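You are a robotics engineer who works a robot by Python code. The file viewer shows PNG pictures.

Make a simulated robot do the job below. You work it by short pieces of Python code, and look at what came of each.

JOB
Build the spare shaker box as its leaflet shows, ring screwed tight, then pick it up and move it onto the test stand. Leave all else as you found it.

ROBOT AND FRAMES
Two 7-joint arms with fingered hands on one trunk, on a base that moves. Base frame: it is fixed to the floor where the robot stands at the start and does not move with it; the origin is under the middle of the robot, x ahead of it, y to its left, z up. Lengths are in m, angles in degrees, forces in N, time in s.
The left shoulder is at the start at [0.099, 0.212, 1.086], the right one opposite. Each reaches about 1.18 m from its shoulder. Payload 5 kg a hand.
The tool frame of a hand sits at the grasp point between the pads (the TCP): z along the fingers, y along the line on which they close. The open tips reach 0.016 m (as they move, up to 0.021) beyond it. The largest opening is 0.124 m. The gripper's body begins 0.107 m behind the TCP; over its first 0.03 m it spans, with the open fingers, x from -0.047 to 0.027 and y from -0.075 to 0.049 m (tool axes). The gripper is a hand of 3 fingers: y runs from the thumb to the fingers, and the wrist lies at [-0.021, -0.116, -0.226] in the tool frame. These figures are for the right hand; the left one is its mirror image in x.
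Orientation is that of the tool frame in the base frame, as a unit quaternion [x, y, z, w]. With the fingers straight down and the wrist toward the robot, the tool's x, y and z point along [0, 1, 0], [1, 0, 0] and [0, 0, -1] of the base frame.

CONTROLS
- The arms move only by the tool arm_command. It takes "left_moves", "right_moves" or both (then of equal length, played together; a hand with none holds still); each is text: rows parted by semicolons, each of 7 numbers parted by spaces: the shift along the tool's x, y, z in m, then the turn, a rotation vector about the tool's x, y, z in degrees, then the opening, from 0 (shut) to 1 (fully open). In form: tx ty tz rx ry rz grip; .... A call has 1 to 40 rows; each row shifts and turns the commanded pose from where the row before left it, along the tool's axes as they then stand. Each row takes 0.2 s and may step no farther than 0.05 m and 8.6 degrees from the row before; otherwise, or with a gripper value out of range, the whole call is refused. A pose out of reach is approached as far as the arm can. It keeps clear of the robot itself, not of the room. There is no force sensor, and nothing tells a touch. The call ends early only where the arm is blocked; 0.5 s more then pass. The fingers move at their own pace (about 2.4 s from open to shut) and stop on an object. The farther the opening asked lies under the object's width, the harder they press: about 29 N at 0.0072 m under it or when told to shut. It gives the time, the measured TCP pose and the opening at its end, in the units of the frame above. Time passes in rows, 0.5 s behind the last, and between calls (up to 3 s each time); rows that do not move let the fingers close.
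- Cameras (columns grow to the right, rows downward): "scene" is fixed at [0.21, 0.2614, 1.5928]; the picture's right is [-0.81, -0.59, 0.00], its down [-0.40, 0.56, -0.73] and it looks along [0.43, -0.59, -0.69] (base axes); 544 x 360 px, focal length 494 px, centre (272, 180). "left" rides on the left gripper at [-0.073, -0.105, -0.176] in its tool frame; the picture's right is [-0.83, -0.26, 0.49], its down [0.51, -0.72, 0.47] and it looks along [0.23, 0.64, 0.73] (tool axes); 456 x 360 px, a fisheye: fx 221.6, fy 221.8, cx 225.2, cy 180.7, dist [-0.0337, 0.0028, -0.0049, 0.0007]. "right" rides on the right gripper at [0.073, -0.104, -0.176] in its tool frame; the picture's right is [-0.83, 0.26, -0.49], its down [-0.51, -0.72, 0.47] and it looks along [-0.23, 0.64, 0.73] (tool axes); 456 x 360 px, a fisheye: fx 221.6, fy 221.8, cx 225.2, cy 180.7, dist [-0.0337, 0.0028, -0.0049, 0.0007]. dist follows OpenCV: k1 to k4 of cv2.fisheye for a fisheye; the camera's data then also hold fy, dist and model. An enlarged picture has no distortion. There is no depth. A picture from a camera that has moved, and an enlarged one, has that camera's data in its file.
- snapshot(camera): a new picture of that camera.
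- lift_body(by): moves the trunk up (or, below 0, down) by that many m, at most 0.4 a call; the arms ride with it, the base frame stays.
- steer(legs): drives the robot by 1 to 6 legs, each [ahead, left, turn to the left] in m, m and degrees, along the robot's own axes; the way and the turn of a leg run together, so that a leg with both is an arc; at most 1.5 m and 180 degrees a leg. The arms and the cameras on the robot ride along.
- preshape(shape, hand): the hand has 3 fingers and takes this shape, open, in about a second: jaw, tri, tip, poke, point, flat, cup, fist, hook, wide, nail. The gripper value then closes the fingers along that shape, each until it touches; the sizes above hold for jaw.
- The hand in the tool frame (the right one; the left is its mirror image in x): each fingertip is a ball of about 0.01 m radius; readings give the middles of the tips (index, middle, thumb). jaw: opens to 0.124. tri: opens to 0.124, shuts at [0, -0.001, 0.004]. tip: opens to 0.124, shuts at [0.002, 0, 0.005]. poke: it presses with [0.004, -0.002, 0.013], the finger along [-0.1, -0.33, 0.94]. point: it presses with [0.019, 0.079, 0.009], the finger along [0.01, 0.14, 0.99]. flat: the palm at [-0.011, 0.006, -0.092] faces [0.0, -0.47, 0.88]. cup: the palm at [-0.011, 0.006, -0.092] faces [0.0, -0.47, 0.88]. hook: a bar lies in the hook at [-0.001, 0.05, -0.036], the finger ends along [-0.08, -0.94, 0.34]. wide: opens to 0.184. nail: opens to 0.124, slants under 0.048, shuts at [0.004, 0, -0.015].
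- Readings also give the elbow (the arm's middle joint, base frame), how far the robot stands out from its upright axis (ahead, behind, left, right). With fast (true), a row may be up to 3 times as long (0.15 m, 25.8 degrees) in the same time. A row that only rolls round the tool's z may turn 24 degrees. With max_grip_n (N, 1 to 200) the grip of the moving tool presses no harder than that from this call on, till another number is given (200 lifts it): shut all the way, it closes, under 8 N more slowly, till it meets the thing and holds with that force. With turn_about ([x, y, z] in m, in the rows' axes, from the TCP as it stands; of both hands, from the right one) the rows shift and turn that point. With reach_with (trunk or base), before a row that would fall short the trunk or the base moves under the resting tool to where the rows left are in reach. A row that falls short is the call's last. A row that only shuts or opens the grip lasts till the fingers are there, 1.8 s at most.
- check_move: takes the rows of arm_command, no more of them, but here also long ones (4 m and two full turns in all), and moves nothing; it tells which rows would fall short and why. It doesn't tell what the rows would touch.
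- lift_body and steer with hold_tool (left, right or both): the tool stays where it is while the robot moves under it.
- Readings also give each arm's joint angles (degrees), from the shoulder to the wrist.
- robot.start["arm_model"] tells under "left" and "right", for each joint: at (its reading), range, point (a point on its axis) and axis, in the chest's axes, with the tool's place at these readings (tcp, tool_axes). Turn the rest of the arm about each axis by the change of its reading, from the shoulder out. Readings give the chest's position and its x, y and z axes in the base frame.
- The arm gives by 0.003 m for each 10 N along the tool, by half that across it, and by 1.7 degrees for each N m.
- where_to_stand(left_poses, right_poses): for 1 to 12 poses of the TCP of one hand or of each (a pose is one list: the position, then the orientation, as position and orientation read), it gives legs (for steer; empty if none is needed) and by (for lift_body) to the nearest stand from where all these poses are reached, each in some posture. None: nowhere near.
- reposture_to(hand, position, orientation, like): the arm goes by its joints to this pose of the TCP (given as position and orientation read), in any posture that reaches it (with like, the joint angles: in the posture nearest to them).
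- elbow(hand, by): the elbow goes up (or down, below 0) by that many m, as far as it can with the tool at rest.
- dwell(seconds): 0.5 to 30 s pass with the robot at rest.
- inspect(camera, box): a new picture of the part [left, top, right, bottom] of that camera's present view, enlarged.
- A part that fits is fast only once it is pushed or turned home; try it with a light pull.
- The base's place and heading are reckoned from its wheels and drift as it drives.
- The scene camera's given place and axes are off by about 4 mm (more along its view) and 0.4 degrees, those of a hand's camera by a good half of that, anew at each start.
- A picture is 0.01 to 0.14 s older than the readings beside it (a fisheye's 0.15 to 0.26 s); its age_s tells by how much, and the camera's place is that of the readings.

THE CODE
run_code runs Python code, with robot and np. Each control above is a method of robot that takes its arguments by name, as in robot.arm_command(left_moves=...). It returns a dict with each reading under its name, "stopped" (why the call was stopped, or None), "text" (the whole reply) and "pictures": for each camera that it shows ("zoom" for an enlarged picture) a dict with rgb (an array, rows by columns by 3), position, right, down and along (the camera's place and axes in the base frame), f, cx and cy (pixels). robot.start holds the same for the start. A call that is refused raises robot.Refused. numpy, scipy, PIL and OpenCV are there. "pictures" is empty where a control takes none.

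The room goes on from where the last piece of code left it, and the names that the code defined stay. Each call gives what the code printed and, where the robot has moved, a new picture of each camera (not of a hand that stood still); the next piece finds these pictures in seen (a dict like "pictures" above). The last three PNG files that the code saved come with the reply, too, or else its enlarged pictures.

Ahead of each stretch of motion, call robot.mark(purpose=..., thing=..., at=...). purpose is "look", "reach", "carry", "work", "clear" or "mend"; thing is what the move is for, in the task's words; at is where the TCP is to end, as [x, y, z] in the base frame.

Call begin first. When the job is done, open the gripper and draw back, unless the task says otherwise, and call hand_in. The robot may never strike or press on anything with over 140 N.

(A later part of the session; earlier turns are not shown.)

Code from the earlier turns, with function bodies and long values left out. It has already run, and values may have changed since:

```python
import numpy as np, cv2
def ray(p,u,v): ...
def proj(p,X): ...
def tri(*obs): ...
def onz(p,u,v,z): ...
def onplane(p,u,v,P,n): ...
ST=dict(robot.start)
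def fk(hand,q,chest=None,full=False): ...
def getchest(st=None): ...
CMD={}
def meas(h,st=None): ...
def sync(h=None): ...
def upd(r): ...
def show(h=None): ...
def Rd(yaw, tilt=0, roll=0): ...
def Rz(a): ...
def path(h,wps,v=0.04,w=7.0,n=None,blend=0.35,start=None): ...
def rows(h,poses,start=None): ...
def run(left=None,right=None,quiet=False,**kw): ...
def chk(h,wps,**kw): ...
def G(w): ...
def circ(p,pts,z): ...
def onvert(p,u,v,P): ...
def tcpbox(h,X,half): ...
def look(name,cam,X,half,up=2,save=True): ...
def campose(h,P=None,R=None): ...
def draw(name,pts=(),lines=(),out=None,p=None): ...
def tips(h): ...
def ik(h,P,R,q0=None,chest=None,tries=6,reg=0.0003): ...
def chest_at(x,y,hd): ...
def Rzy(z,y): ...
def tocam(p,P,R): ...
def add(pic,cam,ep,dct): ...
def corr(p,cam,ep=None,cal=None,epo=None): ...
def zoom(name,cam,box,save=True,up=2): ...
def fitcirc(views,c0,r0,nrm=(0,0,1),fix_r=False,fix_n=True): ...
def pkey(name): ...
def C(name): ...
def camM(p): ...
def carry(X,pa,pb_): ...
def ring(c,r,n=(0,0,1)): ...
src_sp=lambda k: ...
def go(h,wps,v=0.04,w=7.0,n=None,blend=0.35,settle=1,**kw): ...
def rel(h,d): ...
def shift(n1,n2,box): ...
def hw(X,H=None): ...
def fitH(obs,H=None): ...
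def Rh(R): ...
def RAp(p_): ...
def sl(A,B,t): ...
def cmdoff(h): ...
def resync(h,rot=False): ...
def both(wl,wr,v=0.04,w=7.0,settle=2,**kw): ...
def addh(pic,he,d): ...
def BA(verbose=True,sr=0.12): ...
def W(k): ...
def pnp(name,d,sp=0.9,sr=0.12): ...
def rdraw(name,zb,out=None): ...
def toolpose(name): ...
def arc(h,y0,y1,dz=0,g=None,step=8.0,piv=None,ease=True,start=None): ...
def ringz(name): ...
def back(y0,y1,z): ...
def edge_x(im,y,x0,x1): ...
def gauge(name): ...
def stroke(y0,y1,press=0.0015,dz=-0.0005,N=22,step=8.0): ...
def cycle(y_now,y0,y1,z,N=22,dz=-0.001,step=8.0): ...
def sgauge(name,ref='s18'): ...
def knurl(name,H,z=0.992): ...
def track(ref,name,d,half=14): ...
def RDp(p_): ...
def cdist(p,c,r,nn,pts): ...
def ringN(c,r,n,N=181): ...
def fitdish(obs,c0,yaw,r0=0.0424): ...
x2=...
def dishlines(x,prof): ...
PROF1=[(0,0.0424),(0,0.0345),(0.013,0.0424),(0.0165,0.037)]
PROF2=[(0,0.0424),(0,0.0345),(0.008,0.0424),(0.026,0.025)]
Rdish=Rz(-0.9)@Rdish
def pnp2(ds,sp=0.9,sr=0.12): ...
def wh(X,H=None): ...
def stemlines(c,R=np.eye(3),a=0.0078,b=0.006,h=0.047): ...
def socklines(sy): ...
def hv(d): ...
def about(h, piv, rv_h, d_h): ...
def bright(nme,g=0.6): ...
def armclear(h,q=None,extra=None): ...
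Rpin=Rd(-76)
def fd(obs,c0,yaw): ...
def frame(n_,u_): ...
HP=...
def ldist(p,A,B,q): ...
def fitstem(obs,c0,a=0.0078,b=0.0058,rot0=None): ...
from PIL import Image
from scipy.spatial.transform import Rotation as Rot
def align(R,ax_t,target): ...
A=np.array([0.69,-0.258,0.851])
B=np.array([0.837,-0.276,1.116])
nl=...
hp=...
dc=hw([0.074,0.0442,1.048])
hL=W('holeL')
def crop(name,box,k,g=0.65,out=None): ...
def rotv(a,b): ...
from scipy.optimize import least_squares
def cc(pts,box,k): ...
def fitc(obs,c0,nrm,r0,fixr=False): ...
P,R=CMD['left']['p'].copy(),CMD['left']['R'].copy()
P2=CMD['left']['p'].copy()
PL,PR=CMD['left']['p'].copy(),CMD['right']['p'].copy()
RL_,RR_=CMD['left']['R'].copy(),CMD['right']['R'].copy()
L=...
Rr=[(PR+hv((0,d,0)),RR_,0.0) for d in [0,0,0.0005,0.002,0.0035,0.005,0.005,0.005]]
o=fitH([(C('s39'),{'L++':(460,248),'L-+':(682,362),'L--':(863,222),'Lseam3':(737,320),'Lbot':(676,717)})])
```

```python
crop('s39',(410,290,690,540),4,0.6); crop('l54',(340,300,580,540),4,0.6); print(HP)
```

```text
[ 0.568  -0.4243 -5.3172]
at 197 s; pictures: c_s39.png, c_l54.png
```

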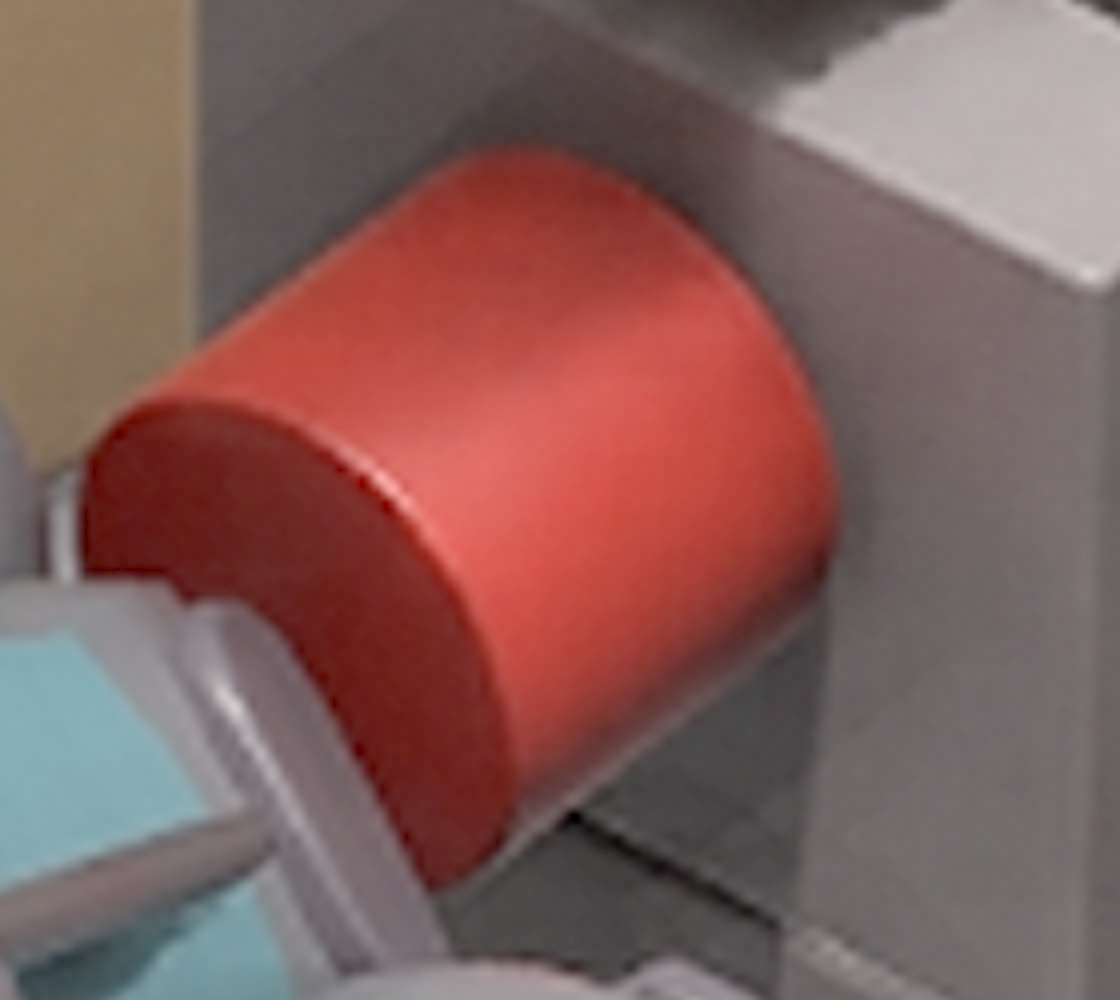

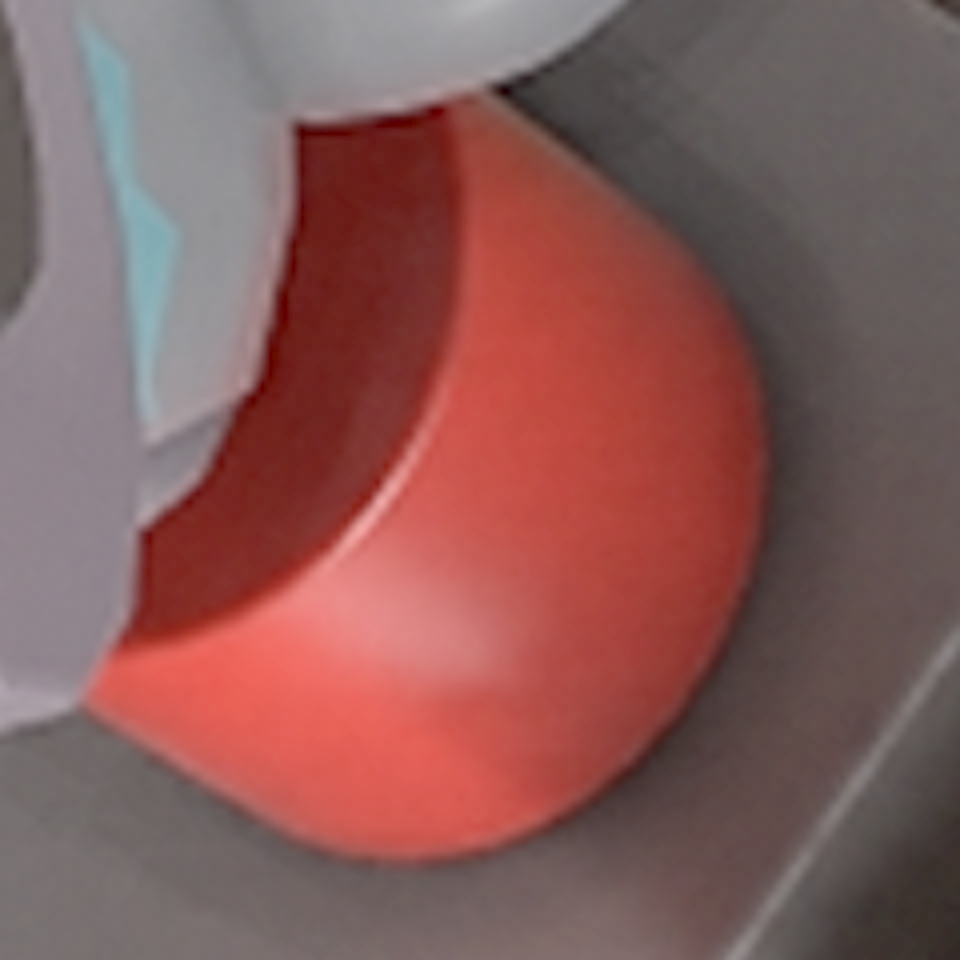

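```python
HP[:]=o[0]; hL=W('holeL')
pnp2({'l54':{'L++':(648,360),'L-+':(440,658),'Lseam3':(490,687),'L--':(598,746),'Lseam':(558,723)},'s39':{'L++':(460,248),'L-+':(682,362),'L--':(863,222),'Lseam3':(737,320),'Lbot':(676,717)}})
bs=(410,290);bl=(340,300)
e1=fitc({'s39':cc([(520,147),(600,170),(700,240),(790,350),(836,480),(835,550)],bs,4),'l54':cc([(710,285),(765,420),(760,530),(700,680),(560,820),(420,862),(340,850)],bl,4)},hL,hv([0,1,0]),0.008)
e2=fitc({'s39':cc([(82,520),(110,430),(200,393),(300,425),(400,500),(490,650),(518,780)],bs,4),'l54':cc([(465,200),(445,380),(390,490),(290,595),(150,650)],bl,4)},hL+hv([0,0.014,0]),hv([0,1,0]),0.008)
print(wh(e1[0]),e1[1:]);print(wh(e2[0]),e2[1:])
```

```text
['l54', 's39'] [-2.29 -0.87 -0.94 -0.05  0.13  0.04] [ 0.5 -1.3 -0.8  0.8 -0.7 -2.5  1.7 -0.2 -0.8  4.2 -0.9 -1.6  2.7 -0.1 -0.3  0.9 -2.5  0.9  1.4 -0.3]
[0.0746 0.0601 0.9752] (np.float64(0.007825350186709969), array([ 0.19,  0.06, -0.06,  0.04,  0.01, -0.02, -0.05,  0.01, -0.06, -0.13, -0.04,  0.03,  0.01, -0.05]))
[0.0748 0.0736 0.975 ] (np.float64(0.007704173636905261), array([-0.04,  0.11,  0.15,  0.05,  0.13, -0.15,  0.08, -0.14, -0.12, -0.07,  0.02, -0.05, -0.09]))
at 197 s; pictures: none, as the robot has not moved
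```

```python
print(x2,PROF1,PROF2); print(np.round(Rdish,3)); print(np.round(Rd(-96,0,20),3)); print(np.round(Rd(-96,10,0),3))
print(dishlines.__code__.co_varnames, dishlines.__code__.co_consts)
print(robot.start['arm_model']['left'].keys() if isinstance(robot.start['arm_model']['left'],dict) else robot.start['arm_model']['left'])
am=robot.start['arm_model']['left']
print([j['range'] for j in am['joints']] if 'joints' in am else am)
# thumb outline from r31 on the tool's y-z plane
p31=np.array([0.9202,-0.6174,0.9587]); R31=Rpin
for nm,uv,x0 in [('thumb joint',(158,444),-0.012),('thumb tip',(287,520),0),('thumb inner1',(165,315),0),('thumb inner2',(60,195),0),('f joint',(503,294),-0.024),('f mid',(510,47),-0.024)]:
    X=onplane(C('r31'),uv[0],uv[1],p31+R31@[x0,0,0],R31[:,0]); print(nm,np.round(R31.T@(X-p31),4))
look('r34','right',[0.842,-0.668,0.93],42)
```

```text
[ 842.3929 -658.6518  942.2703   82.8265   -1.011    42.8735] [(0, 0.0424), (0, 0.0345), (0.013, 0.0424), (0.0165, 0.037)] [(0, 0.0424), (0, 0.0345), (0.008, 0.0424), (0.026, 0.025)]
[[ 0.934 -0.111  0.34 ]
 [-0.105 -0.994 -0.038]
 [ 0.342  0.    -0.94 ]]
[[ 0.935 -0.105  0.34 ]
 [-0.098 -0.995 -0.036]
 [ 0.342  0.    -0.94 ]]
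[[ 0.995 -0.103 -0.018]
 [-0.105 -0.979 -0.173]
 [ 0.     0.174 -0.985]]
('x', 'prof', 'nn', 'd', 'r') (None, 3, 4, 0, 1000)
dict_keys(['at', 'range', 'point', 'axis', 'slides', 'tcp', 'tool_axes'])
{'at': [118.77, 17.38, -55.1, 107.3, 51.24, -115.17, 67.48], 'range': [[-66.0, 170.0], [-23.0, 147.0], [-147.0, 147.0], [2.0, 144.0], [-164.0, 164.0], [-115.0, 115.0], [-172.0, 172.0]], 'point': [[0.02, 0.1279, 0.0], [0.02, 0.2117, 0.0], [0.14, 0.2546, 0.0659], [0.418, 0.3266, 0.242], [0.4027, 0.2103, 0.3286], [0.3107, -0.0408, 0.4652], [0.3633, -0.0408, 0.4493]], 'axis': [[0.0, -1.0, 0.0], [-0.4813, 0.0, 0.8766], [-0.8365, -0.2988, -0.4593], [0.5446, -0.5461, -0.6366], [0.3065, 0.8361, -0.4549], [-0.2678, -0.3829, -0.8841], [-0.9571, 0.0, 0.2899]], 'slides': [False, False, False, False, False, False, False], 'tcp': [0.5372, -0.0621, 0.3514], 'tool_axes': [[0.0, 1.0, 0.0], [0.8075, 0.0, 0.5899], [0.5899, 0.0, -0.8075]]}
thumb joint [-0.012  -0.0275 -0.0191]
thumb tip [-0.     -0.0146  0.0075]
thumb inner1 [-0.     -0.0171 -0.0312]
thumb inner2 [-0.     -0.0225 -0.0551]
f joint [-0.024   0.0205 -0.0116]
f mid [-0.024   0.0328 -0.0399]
at 197 s; pictures: r34.png
```

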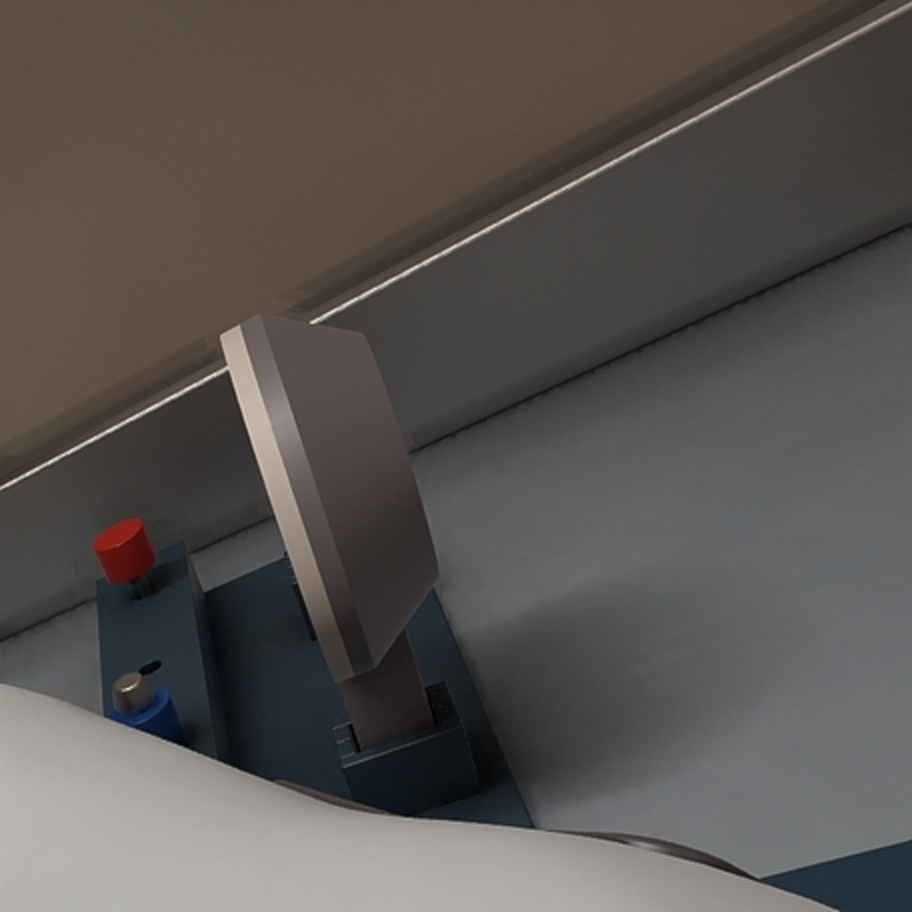

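```python
pnp2({'r33':{'R+-':(453,194),'R--':(355,471),'R-+':(126,513),'R++':(240,254)}}) if False else None
c2=x2[:3]/1000; az=np.radians(x2[3]); n2=np.array([np.cos(az),np.sin(az),0])
def ringpts(c,n,r,k=48):
    a=np.cross(n,[0,0,1.]); a/=np.linalg.norm(a); b=np.cross(a,n)
    return np.array([c+r*(np.cos(t)*a+np.sin(t)*b) for t in np.linspace(0,2*np.pi,k)])
from PIL import ImageDraw
def over(name,curves,out=None,g=0.7,cols=('lime','cyan','yellow','magenta','red','white')):
    im=Image.fromarray((255*(C(name)['rgb']/255.)**g).astype('uint8')); d=ImageDraw.Draw(im)
    for i,cv in enumerate(curves):
        d.line([tuple(proj(C(name),X)) for X in cv],fill=cols[i%len(cols)],width=1)
    im.save(out or f'/tmp/o_{name}.png')
cur=[ringpts(c2-n2*d,n2,r) for d,r in [(0,0.0424),(0.008,0.0424),(0.028,0.0295)]]
over('r34',cur); over('r31',cur)
print(C('r34')['position'], (C('r34')['position']-c2)@n2)
look('l46b','left',[0,0,0],30,save=False) if False else None
```

```text
[ 0.5127 -0.6307  1.1048] -0.01346010742644788
at 197 s; pictures: o_r34.png, o_r31.png
```

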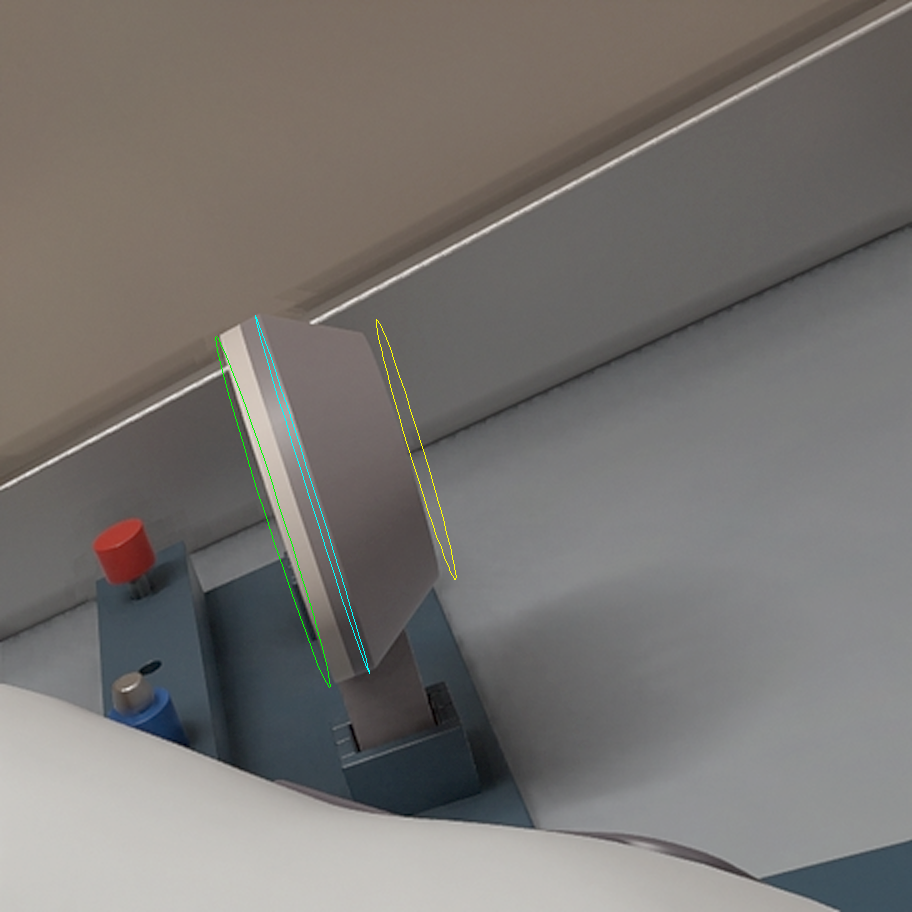

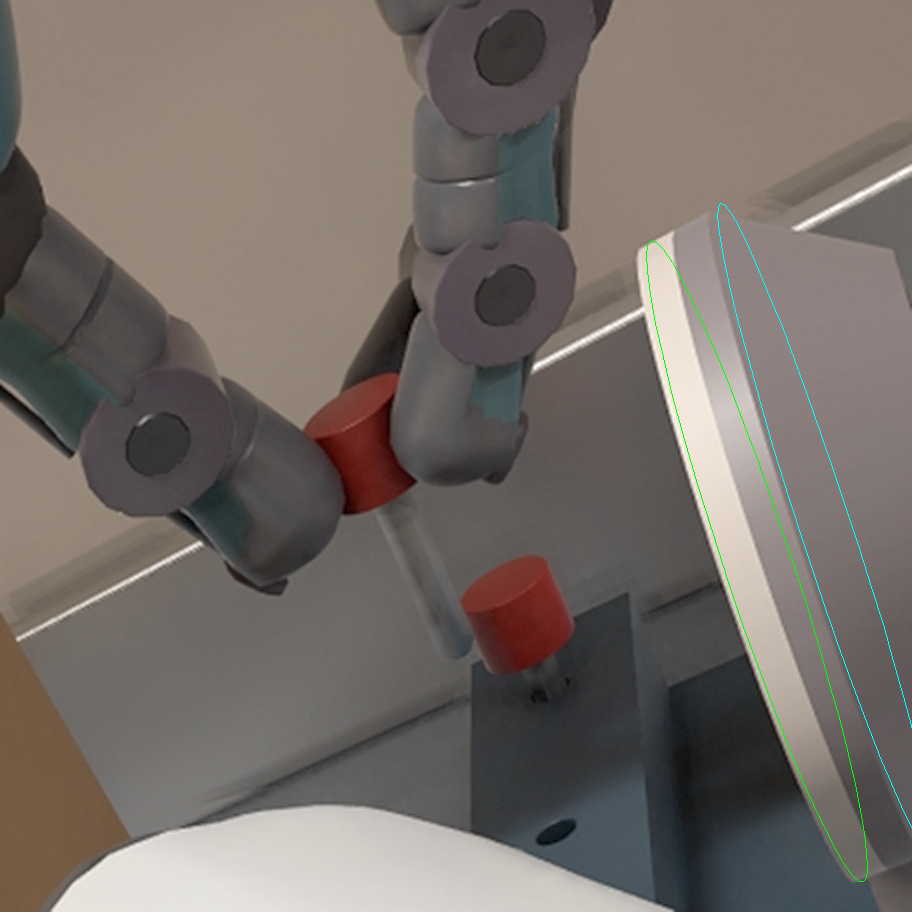

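```python
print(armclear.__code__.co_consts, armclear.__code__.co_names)
print(armclear('left'))
def Rsl(yaw,roll,tilt): return Rd(yaw,0,roll)@Rot.from_euler('x',-tilt,degrees=True).as_matrix()
yawd=x2[3]-180
print(np.round(Rsl(yawd,10,10),3))
for roll in [0,10,20]:
    R=Rsl(yawd,roll,10); u=-Rd(yawd,0,roll)[:,2]
    Pg=c2-n2*0.0235-u*0.008; Pg=Pg-R@[0,0,0.005]
    for q0 in [[84.2,10.7,-78.6,46.3,96.9,-55.7,-43.5],[100,30,-110,60,120,-40,-30]]:
        o=ik('left',Pg,R,q0=np.array(q0)); print(roll,np.round(Pg,3),np.round(o[0]),np.round(o[3],3),armclear('left',o[0]))
    R2=Rz(HP[2]+180-x2[3])@R
    Pp=hw([0.074-0.009,-0.0442,1.048])+Rz(HP[2]+180-x2[3])@(Pg-c2)
    o=ik('left',Pp,R2,q0=np.array([70,50,-80,100,100,-60,30])); print('  place',np.round(Pp,3),np.round(o[0]),np.round(o[3],3),o[1])
```

```text
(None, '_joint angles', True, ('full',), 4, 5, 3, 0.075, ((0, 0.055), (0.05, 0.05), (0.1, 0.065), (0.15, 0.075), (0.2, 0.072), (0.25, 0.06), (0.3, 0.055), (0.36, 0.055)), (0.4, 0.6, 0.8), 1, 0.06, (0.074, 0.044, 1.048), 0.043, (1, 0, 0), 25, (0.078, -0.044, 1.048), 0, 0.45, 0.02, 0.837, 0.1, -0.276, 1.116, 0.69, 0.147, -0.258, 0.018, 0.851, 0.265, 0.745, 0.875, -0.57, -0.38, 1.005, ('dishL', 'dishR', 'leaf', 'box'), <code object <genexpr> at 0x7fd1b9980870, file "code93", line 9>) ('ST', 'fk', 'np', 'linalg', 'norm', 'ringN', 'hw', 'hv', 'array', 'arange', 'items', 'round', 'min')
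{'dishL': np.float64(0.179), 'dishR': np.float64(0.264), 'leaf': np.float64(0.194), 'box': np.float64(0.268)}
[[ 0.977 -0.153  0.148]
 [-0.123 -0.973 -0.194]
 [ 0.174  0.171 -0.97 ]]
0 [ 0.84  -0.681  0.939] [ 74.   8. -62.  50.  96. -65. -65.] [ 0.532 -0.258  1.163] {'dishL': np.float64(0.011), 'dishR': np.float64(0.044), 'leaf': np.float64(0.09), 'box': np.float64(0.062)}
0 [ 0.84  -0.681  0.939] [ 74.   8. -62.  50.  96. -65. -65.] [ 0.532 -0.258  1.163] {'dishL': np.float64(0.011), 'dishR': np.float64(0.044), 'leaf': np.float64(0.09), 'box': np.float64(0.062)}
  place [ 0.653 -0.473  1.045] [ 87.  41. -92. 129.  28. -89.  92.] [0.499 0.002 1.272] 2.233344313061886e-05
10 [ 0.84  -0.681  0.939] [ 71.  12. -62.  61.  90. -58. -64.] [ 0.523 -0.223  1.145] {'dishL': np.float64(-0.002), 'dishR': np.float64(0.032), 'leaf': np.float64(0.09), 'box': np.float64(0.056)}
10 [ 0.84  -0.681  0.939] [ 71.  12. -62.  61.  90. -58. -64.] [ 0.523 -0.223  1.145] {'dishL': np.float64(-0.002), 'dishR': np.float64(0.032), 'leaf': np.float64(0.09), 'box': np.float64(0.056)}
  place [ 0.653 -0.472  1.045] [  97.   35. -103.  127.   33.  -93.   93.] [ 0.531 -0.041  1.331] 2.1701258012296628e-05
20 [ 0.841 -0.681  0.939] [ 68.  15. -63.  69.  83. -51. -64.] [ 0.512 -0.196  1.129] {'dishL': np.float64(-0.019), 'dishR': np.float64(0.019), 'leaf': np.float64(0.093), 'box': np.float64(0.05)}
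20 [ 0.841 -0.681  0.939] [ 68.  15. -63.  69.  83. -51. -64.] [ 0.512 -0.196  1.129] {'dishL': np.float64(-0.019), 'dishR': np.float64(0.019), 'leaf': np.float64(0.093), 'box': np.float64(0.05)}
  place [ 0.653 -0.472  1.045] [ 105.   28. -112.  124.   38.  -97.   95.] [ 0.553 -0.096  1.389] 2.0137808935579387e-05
at 197 s; pictures: none, as the robot has not moved
```

```python
def ikq3(h,P,R,q3,q0):
    rng=np.array(robot.start['arm_model'][h]['range'])
    def f(x):
        q=np.r_[x[:2],q3,x[2:]]; p,Q=fk(h,q)[:2]
        return np.r_[(p-P)*1000,Rot.from_matrix(Q@R.T).as_rotvec()*200]
    x0=np.delete(np.array(q0,float),2); lo=np.delete(rng[:,0],2); hi=np.delete(rng[:,1],2)
    s=least_squares(f,np.clip(x0,lo+1,hi-1),bounds=(lo,hi)); q=np.r_[s.x[:2],q3,s.x[2:]]
    return q,np.linalg.norm(s.fun)
for roll in [0,10,20]:
    R=Rsl(yawd,roll,10); u=-Rd(yawd,0,roll)[:,2]
    Pg=c2-n2*0.0235-u*0.008; Pg=Pg-R@[0,0,0.005]
    q=[74,8,-62,50,96,-65,-65]
    for q3 in [-62,-78,-95,-110]:
        q,e=ikq3('left',Pg,R,q3,q); pts=fk('left',q,full=True)[2]
        print(roll,np.round(q),round(e,2),np.round(pts[3],3),armclear('left',q))
```

```text
0 [ 74.   8. -62.  50.  96. -65. -65.] 0.0 [ 0.533 -0.257  1.164] {'dishL': np.float64(0.012), 'dishR': np.float64(0.044), 'leaf': np.float64(0.09), 'box': np.float64(0.062)}
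0 [ 80.  10. -78.  50. 112. -58. -67.] 0.0 [ 0.55  -0.243  1.205] {'dishL': np.float64(0.042), 'dishR': np.float64(0.066), 'leaf': np.float64(0.085), 'box': np.float64(0.079)}
0 [ 87.  10. -95.  50. 130. -52. -71.] 0.0 [ 0.563 -0.242  1.252] {'dishL': np.float64(0.071), 'dishR': np.float64(0.087), 'leaf': np.float64(0.09), 'box': np.float64(0.082)}
0 [  93.    9. -110.   50.  148.  -47.  -78.] 0.0 [ 0.571 -0.252  1.293] {'dishL': np.float64(0.09), 'dishR': np.float64(0.103), 'leaf': np.float64(0.103), 'box': np.float64(0.082)}
10 [ 71.  12. -62.  61.  90. -58. -64.] 0.0 [ 0.523 -0.223  1.145] {'dishL': np.float64(-0.002), 'dishR': np.float64(0.032), 'leaf': np.float64(0.09), 'box': np.float64(0.056)}
10 [ 78.  14. -78.  61. 104. -49. -65.] 0.0 [ 0.544 -0.207  1.195] {'dishL': np.float64(0.03), 'dishR': np.float64(0.059), 'leaf': np.float64(0.085), 'box': np.float64(0.076)}
10 [ 87.  15. -95.  61. 122. -41. -70.] 0.0 [ 0.562 -0.205  1.251] {'dishL': np.float64(0.058), 'dishR': np.float64(0.077), 'leaf': np.float64(0.089), 'box': np.float64(0.082)}
10 [  94.   13. -110.   61.  142.  -35.  -79.] 0.0 [ 0.572 -0.217  1.302] {'dishL': np.float64(0.081), 'dishR': np.float64(0.091), 'leaf': np.float64(0.103), 'box': np.float64(0.082)}
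20 [ 68.  15. -62.  69.  82. -51. -64.] 0.0 [ 0.511 -0.197  1.127] {'dishL': np.float64(-0.02), 'dishR': np.float64(0.018), 'leaf': np.float64(0.094), 'box': np.float64(0.049)}
20 [ 77.  18. -78.  69.  95. -42. -64.] 0.0 [ 0.537 -0.179  1.183] {'dishL': np.float64(0.011), 'dishR': np.float64(0.04), 'leaf': np.float64(0.09), 'box': np.float64(0.069)}
20 [ 86.  18. -95.  69. 112. -32. -67.] 0.0 [ 0.557 -0.177  1.247] {'dishL': np.float64(0.043), 'dishR': np.float64(0.06), 'leaf': np.float64(0.094), 'box': np.float64(0.077)}
20 [  94.   16. -110.   69.  132.  -25.  -77.] 0.0 [ 0.57  -0.191  1.303] {'dishL': np.float64(0.066), 'dishR': np.float64(0.077), 'leaf': np.float64(0.104), 'box': np.float64(0.077)}
at 197 s; pictures: none, as the robot has not moved
```

```python
Rsg=Rsl(yawd,0,10); uz=np.array([0,0,1.])
Pg=c2-n2*0.0235-uz*0.008-Rsg@[0,0,0.005]
Pin_=Pg+n2*0.0115
Phov=Pin_+uz*0.085
print(Pg,Phov)
PL,PR=CMD['left']['p'].copy(),CMD['right']['p'].copy()
robot.mark(purpose='clear',thing='first red pin',at=(PL+hv([0,0.03,0.003])).tolist())
L=[(PL+hv((0,d,0)),RL_,0.0) for d in [0.003,0.007,0.015,0.03]]
Rr=[(PR+hv((0,-d,0)),RR_,0.0) for d in [0.003,0.007,0.017,0.03]]
wps=[(hw([0.06,0.16,1.06]),sl(RL_,Rsg,0.10),None),(np.array([0.722,-0.352,1.178]),sl(RL_,Rsg,0.48),G(0.02)),(np.array([0.825,-0.62,1.13]),Rsg,G(0.046)),(Phov,Rsg,G(0.046))]
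ps=path('left',wps,v=0.04,w=7.5,start=None)
for i,(P,R,g) in enumerate(ps):
    X=P+hp@R.T; d=X-A; s=d@u_ if False else d@((B-A)/np.linalg.norm(B-A)); t=d@e if isinstance(e,np.ndarray) else d@np.array([0.12,0.993,0]); n=d@nl
    dl=np.sqrt(n**2+np.maximum(0,s-0.304)**2+np.maximum(0,-t)**2).min()
    print(i,np.round(P,3),'leaf %.3f'%dl,'dish %.3f'%(np.linalg.norm(X-dc,axis=1).min()-0.0424),'low %.3f'%X[:,2].min())
print(chk('left',wps,v=0.04,w=7.5)['text'][:200])
```

```text
[ 0.8396 -0.6811  0.9392] [ 0.841  -0.6697  1.0242]
0 [ 0.646 -0.337  0.986] leaf 0.035 dish 0.001 low 0.920
1 [ 0.644 -0.314  1.011] leaf 0.047 dish 0.017 low 0.945
2 [ 0.642 -0.288  1.039] leaf 0.062 dish 0.042 low 0.975
3 [ 0.644 -0.276  1.062] leaf 0.069 dish 0.052 low 1.000
4 [ 0.652 -0.28   1.078] leaf 0.067 dish 0.052 low 1.020
5 [ 0.662 -0.291  1.093] leaf 0.063 dish 0.051 low 1.039
6 [ 0.673 -0.301  1.107] leaf 0.059 dish 0.045 low 1.058
7 [ 0.683 -0.311  1.122] leaf 0.051 dish 0.045 low 1.072
8 [ 0.693 -0.322  1.136] leaf 0.045 dish 0.050 low 1.087
9 [ 0.703 -0.333  1.149] leaf 0.039 dish 0.059 low 1.101
10 [ 0.713 -0.347  1.159] leaf 0.048 dish 0.069 low 1.112
11 [ 0.722 -0.363  1.165] leaf 0.073 dish 0.072 low 1.120
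12 [ 0.732 -0.382  1.168] leaf 0.103 dish 0.075 low 1.126
13 [ 0.741 -0.403  1.168] leaf 0.112 dish 0.080 low 1.128
14 [ 0.75  -0.426  1.165] leaf 0.113 dish 0.089 low 1.127
15 [ 0.76 -0.45  1.16] leaf 0.120 dish 0.102 low 1.125
16 [ 0.769 -0.474  1.156] leaf 0.132 dish 0.115 low 1.122
17 [ 0.778 -0.498  1.152] leaf 0.150 dish 0.126 low 1.119
18 [ 0.787 -0.522  1.148] leaf 0.173 dish 0.140 low 1.117
19 [ 0.796 -0.546  1.143] leaf 0.199 dish 0.156 low 1.116
20 [ 0.806 -0.57   1.139] leaf 0.225 dish 0.175 low 1.115
21 [ 0.815 -0.594  1.135] leaf 0.244 dish 0.195 low 1.115
22 [ 0.823 -0.616  1.124] leaf 0.250 dish 0.214 low 1.108
23 [ 0.83  -0.635  1.098] leaf 0.240 dish 0.208 low 1.083
24 [ 0.835 -0.651  1.063] leaf 0.225 dish 0.191 low 1.048
25 [ 0.839 -0.664  1.037] leaf 0.218 dish 0.182 low 1.022
26 [ 0.841 -0.67   1.024] leaf 0.216 dish 0.178 low 1.009
every row is in reach
left fingertips at the last pose, as now bent (base frame): [[0.826, -0.675, 1.021], [0.857, -0.67, 1.024], [0.84, -0.672, 1.027]]
every row is in reach
left fingertips at the last pose, as now bent (base frame): [[0.826, -0.675, 1.021], [0.857, -0.67, 1.024], [0.84, -0.672, 1.027]]
at 197 s; pictures: scene
```

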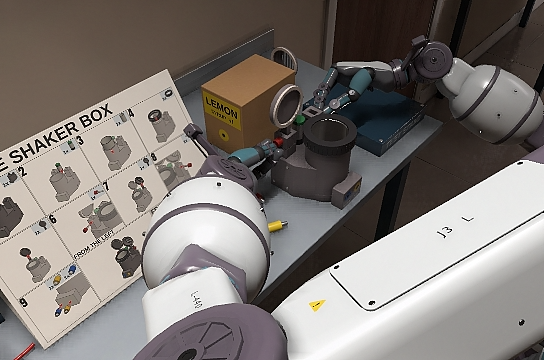

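```python
r=run(left=L,right=Rr)
robot.mark(purpose='reach',thing='slotted dish',at=Pg.tolist())
r=go('left',wps,v=0.04,w=7.5,settle=3)
print(ST['left_fingertips'],armclear('left'))
look('l55','left',c2-n2*0.01,60)
look('r35','right',c2+[0,-0.01,0.03],60)
look('s40','scene',hw([0.06,0.02,0.99]),40)
```

```text
left p [ 0.6492 -0.317   0.976 ] err mm [0.1484 2.0667 2.6502] rot err [-0.03 -0.16 -0.23] gap 0.0 q [65.9, 72.1, -86.4, 109.7, 127.5, -23.7, 72.5] elbow [0.2961, 0.1816, 1.2611]
right p [ 0.6316 -0.5311  0.9731] err mm [0.5732 0.4019 0.4945] rot err [ 0.   -0.15 -0.14] gap 0.0 q [10.9, 15.8, -8.7, 115.1, 61.7, -52.7, 33.1] elbow [0.0747, -0.793, 0.9051]
left p [ 0.8414 -0.6681  1.0257] err mm [0.3971 1.5965 1.5057] rot err [ 0.01  0.16 -0.21] gap 0.0443 q [82.0, 12.6, -71.1, 56.5, 105.9, -63.8, -59.1] elbow [0.5575, -0.2195, 1.2286]
[[-0.0126, 0.0319, 0.0051], [0.0123, 0.0326, 0.0052], [-0.0003, -0.0344, 0.0034]] {'dishL': np.float64(0.089), 'dishR': np.float64(0.113), 'leaf': np.float64(0.099), 'box': np.float64(0.142)}
at 204 s; pictures: scene, right, left, l55.png, r35.png, s40.png
```

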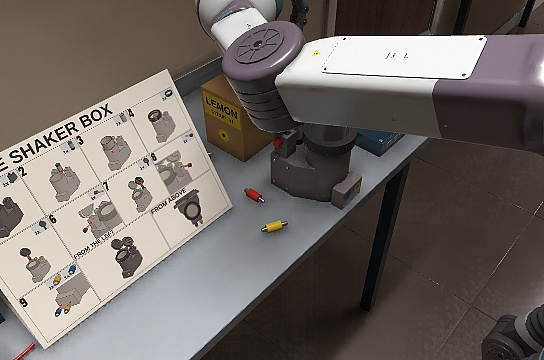

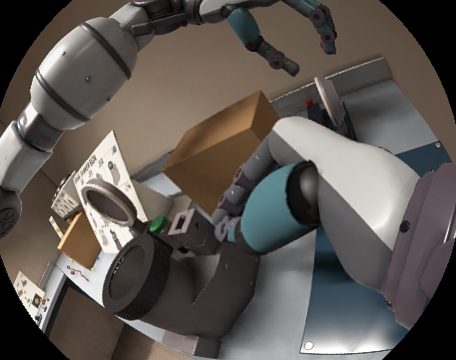

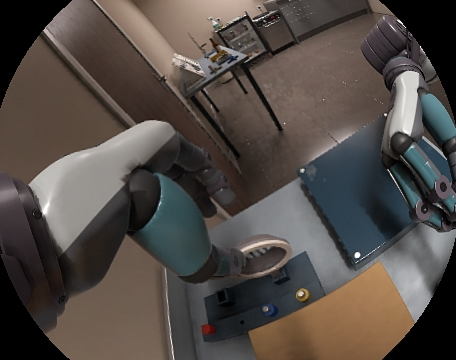

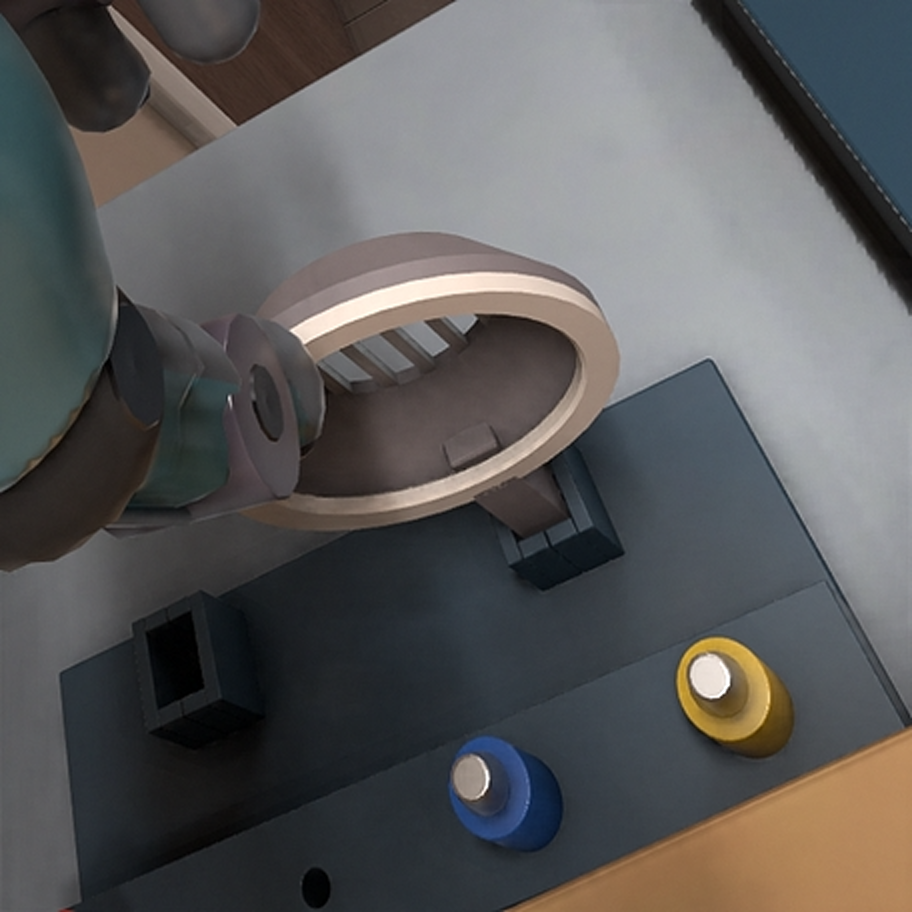

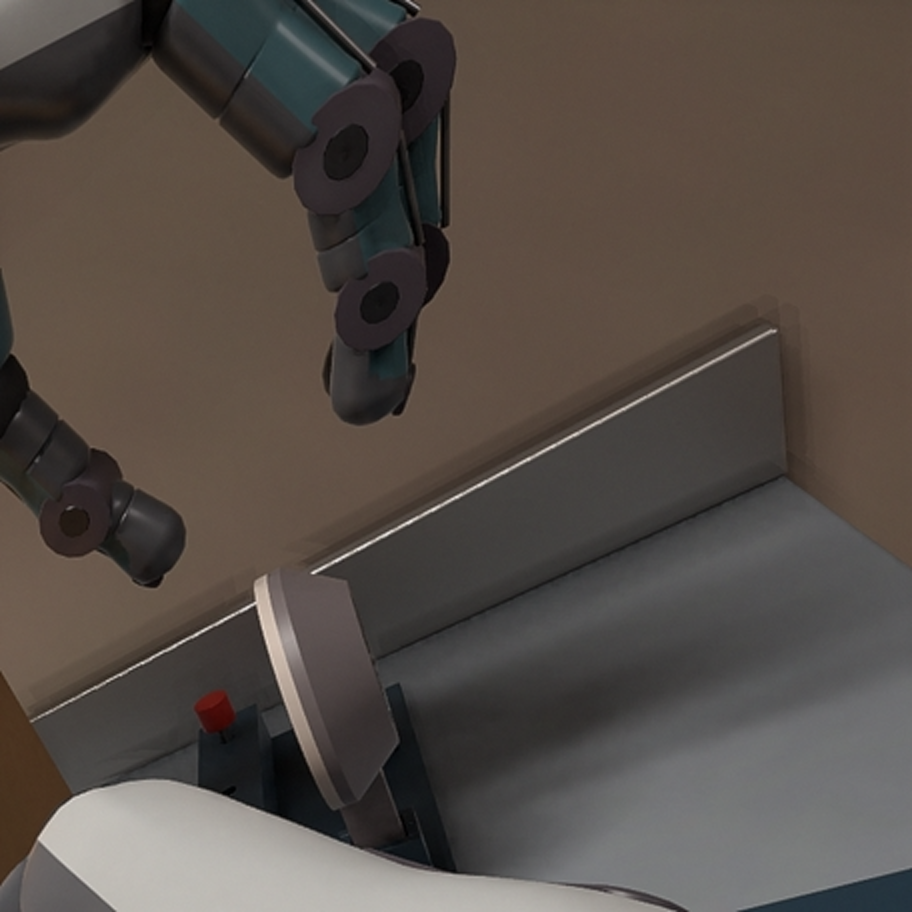

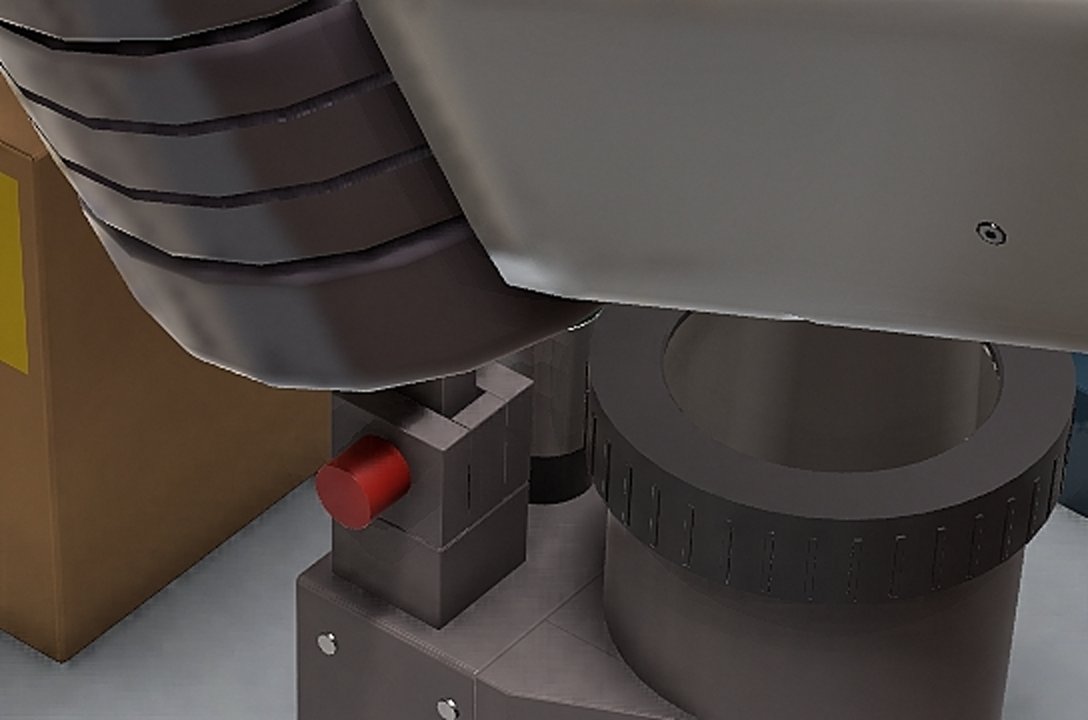

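```python
cur=[ringpts(c2-n2*d,n2,r) for d,r in [(0,0.0424),(0,0.0345),(0.0245,0.028)]]
tp=tips('left')
lines=[np.array([x,x+(Pin_-Phov),x+(Pin_-Phov)+(Pg-Pin_)+Rsg[:,1]*(0.0215 if i==2 else -0.0215)]) for i,x in enumerate(tp)]
over('l55',cur+lines); over('r35',cur+lines)
print([np.round([(x-c2)@n2,(x-c2)@np.cross([0,0,1],n2),(x-c2)[2]],4) for x in tp])
```

```text
[array([-0.0418,  0.0125,  0.084 ]), array([-0.0426, -0.0124,  0.0839]), array([0.0238, 0.    , 0.0741])]
at 204 s; pictures: o_l55.png, o_r35.png
```

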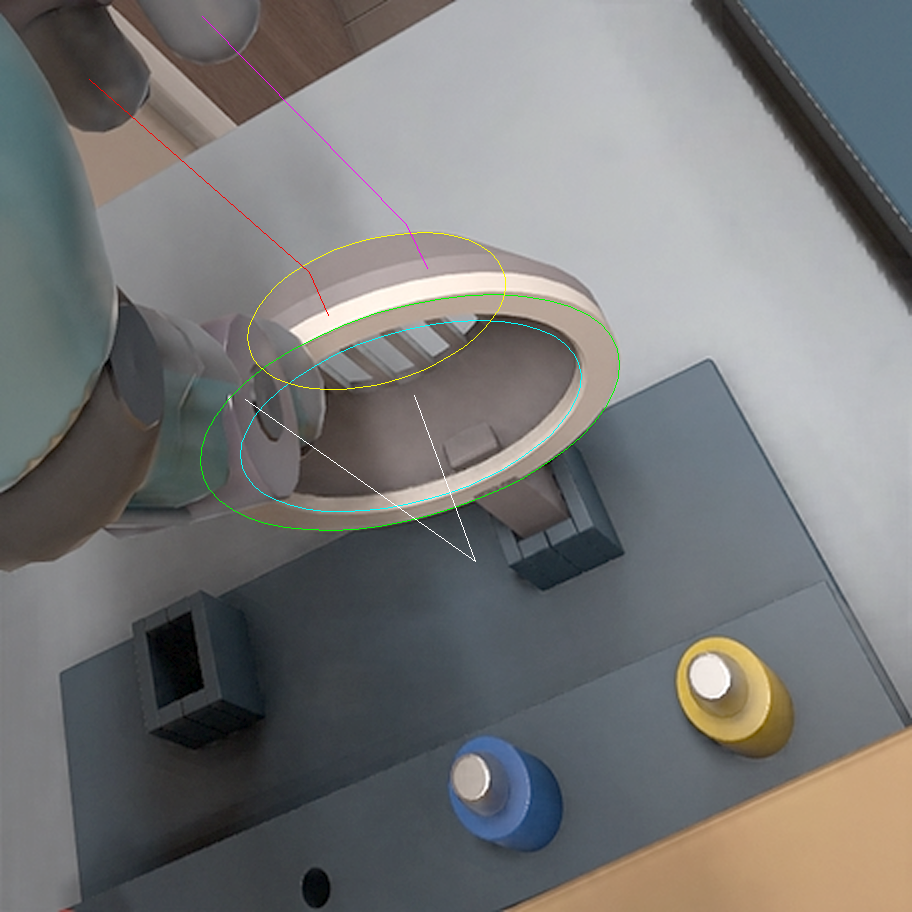

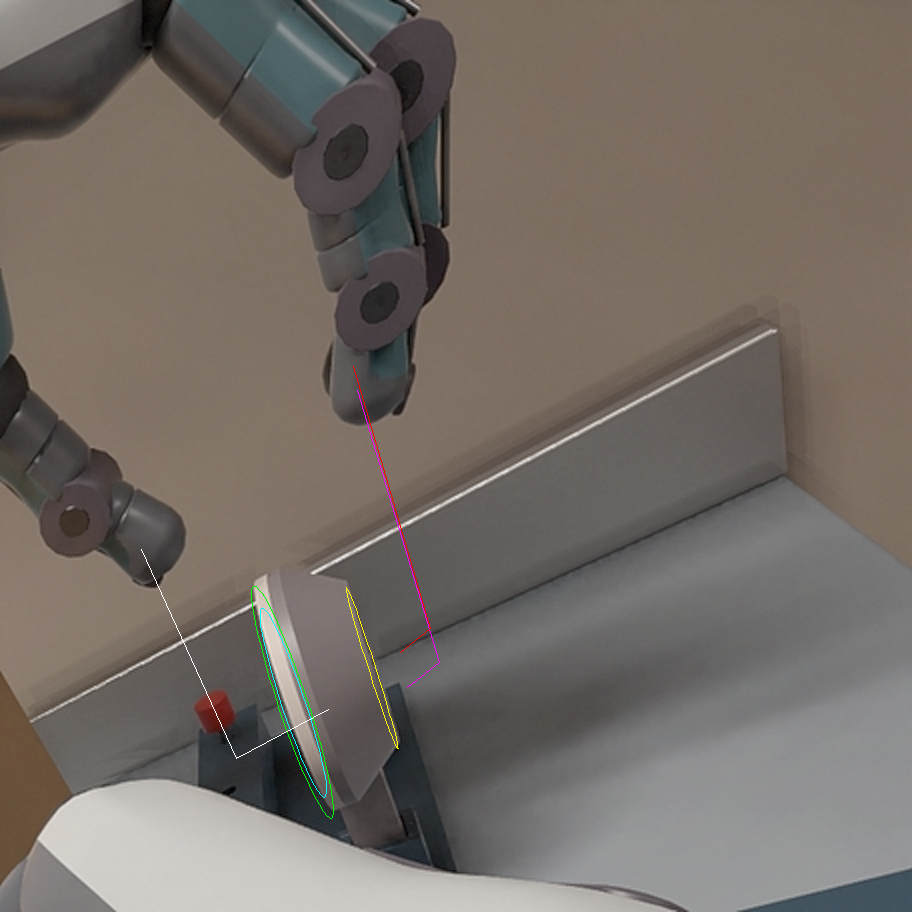

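```python
off=np.array([0,-0.0012,-0.001])
r=go('left',[(Pin_+off-n2*0.001,None,None)],v=0.02,settle=0)
L=[(Pin_+off-n2*0.001+(Pg-Pin_+n2*0.001)*t,Rsg,G(0.046-0.033*t)) for t in [0.25,0.5,0.75,1,1,1]]
r=run(left=L,max_grip_n=8)
print(ST['left_fingertips'],armclear('left'))
print([np.round([(x-c2)@n2,(x-c2)@np.cross([0,0,1],n2),(x-c2)[2]],4) for x in tips('left')])
look('l56','left',c2-n2*0.01,70)
look('r36','right',c2+[0,-0.01,0.01],45)
```

```text
left p [ 0.839  -0.6713  0.938 ] err mm [-1.878   0.5886 -0.1943] rot err [ 0.01  0.16 -0.21] gap 0.0443 q [77.2, 10.2, -71.2, 51.0, 105.2, -61.1, -65.6] elbow [0.5425, -0.2396, 1.1857]
left p [ 0.8391 -0.682   0.9385] err mm [-0.4668  0.3064  0.3057] rot err [ 0.01  0.16 -0.21] gap 0.0147 q [77.8, 9.2, -72.6, 49.8, 106.3, -60.4, -65.8] elbow [0.5452, -0.2481, 1.1922]
[[-0.0117, 0.0149, 0.0054], [0.0116, 0.0157, 0.0046], [0.0003, -0.0175, 0.0031]] {'dishL': np.float64(0.032), 'dishR': np.float64(0.059), 'leaf': np.float64(0.087), 'box': np.float64(0.073)}
[array([-0.0391,  0.0121, -0.0065]), array([-0.0399, -0.0112, -0.0056]), array([-0.0069,  0.    , -0.0099])]
at 207 s; pictures: scene, left, l56.png, r36.png
```

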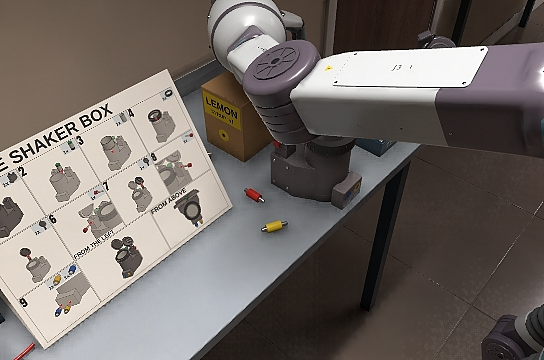

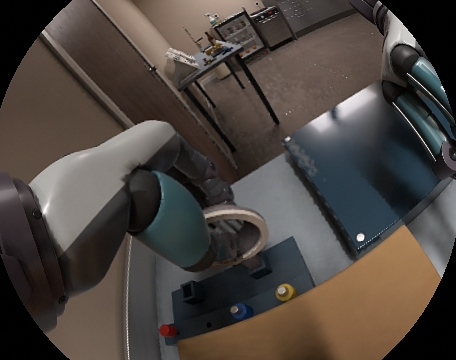

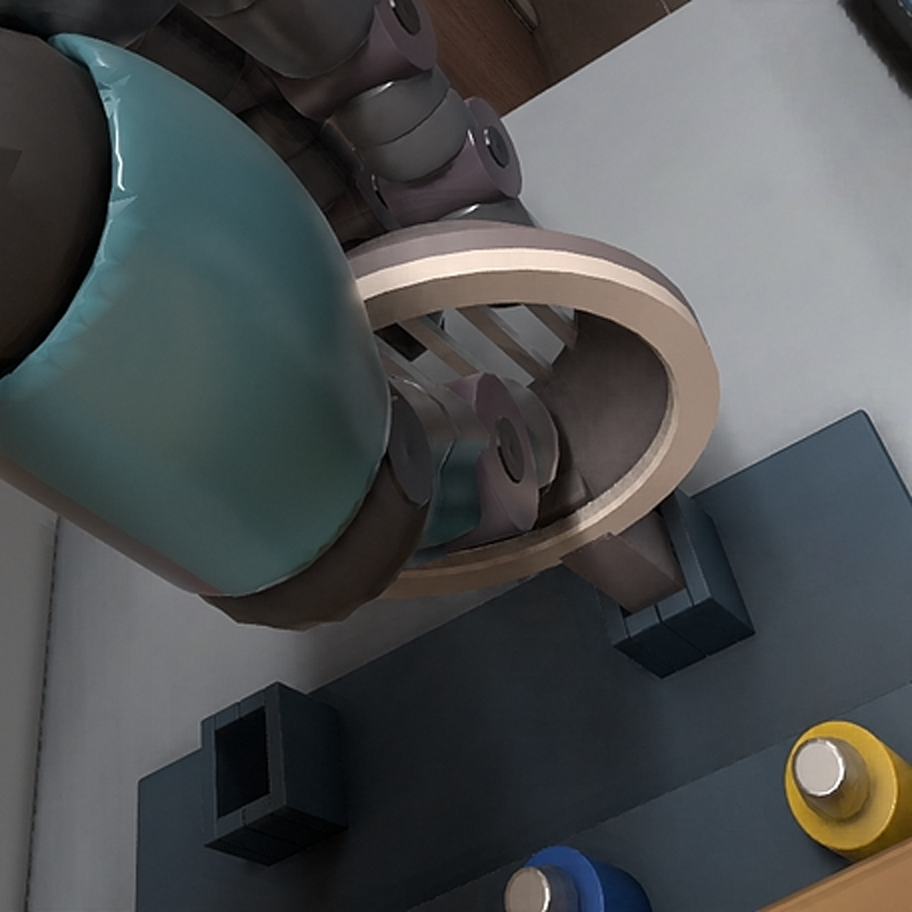

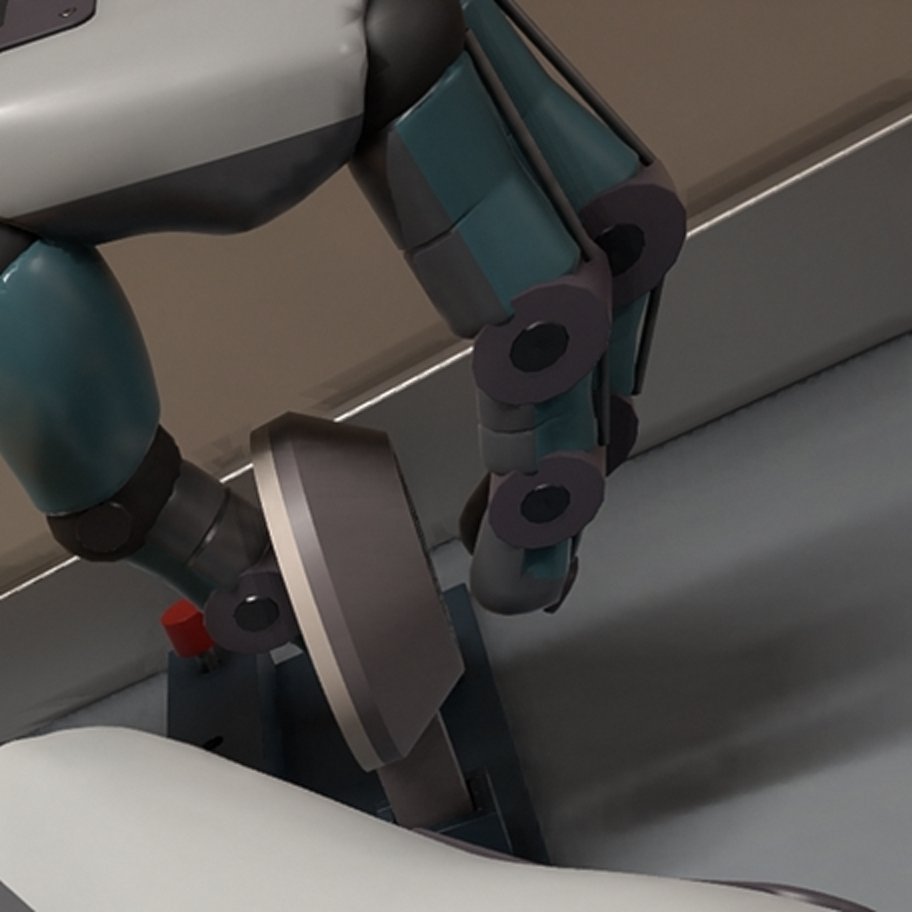

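```python
P,R=CMD['left']['p'].copy(),CMD['left']['R'].copy()
piv=P+R@[0,0,0.005]
Rsg2=Rsl(yawd,0,4)
P2=piv+n2*0.0012-Rsg2@[0,0,0.005]
L=[(P+(P2-P)*t,sl(R,Rsg2,t),G(0.013)*(1-0.4*t)) for t in [0.5,1]]+[(P2,Rsg2,0.0),(P2,Rsg2,0.0)]
r=run(left=L,max_grip_n=20)
print(ST['left_fingertips'],armclear('left'))
print([np.round([(x-c2)@n2,(x-c2)@np.cross([0,0,1],n2),(x-c2)[2]],4) for x in tips('left')])
look('l57','left',c2-n2*0.01,70)
look('r37','right',c2+[0,-0.01,0.01],45)
print(shift('r36','r37',(270,420,450,760)))
```

```text
left p [ 0.8393 -0.6817  0.938 ] err mm [-0.3518 -0.0688 -0.2581] rot err [ 0.11  0.2  -0.18] gap 0.0057 q [80.0, 7.8, -75.7, 49.0, 102.9, -61.9, -61.7] elbow [0.5488, -0.2612, 1.2072]
[[-0.0127, 0.0101, 0.0038], [0.013, 0.0097, 0.0026], [-0.0012, -0.0079, 0.0018]] {'dishL': np.float64(0.045), 'dishR': np.float64(0.063), 'leaf': np.float64(0.103), 'box': np.float64(0.088)}
[array([-0.0336,  0.0129, -0.0073]), array([-0.0331, -0.0128, -0.0062]), array([-0.0155,  0.0014, -0.0066])]
(array([ 19.92, -13.51]), 0.916)
at 209 s; pictures: scene, left, l57.png, r37.png
```

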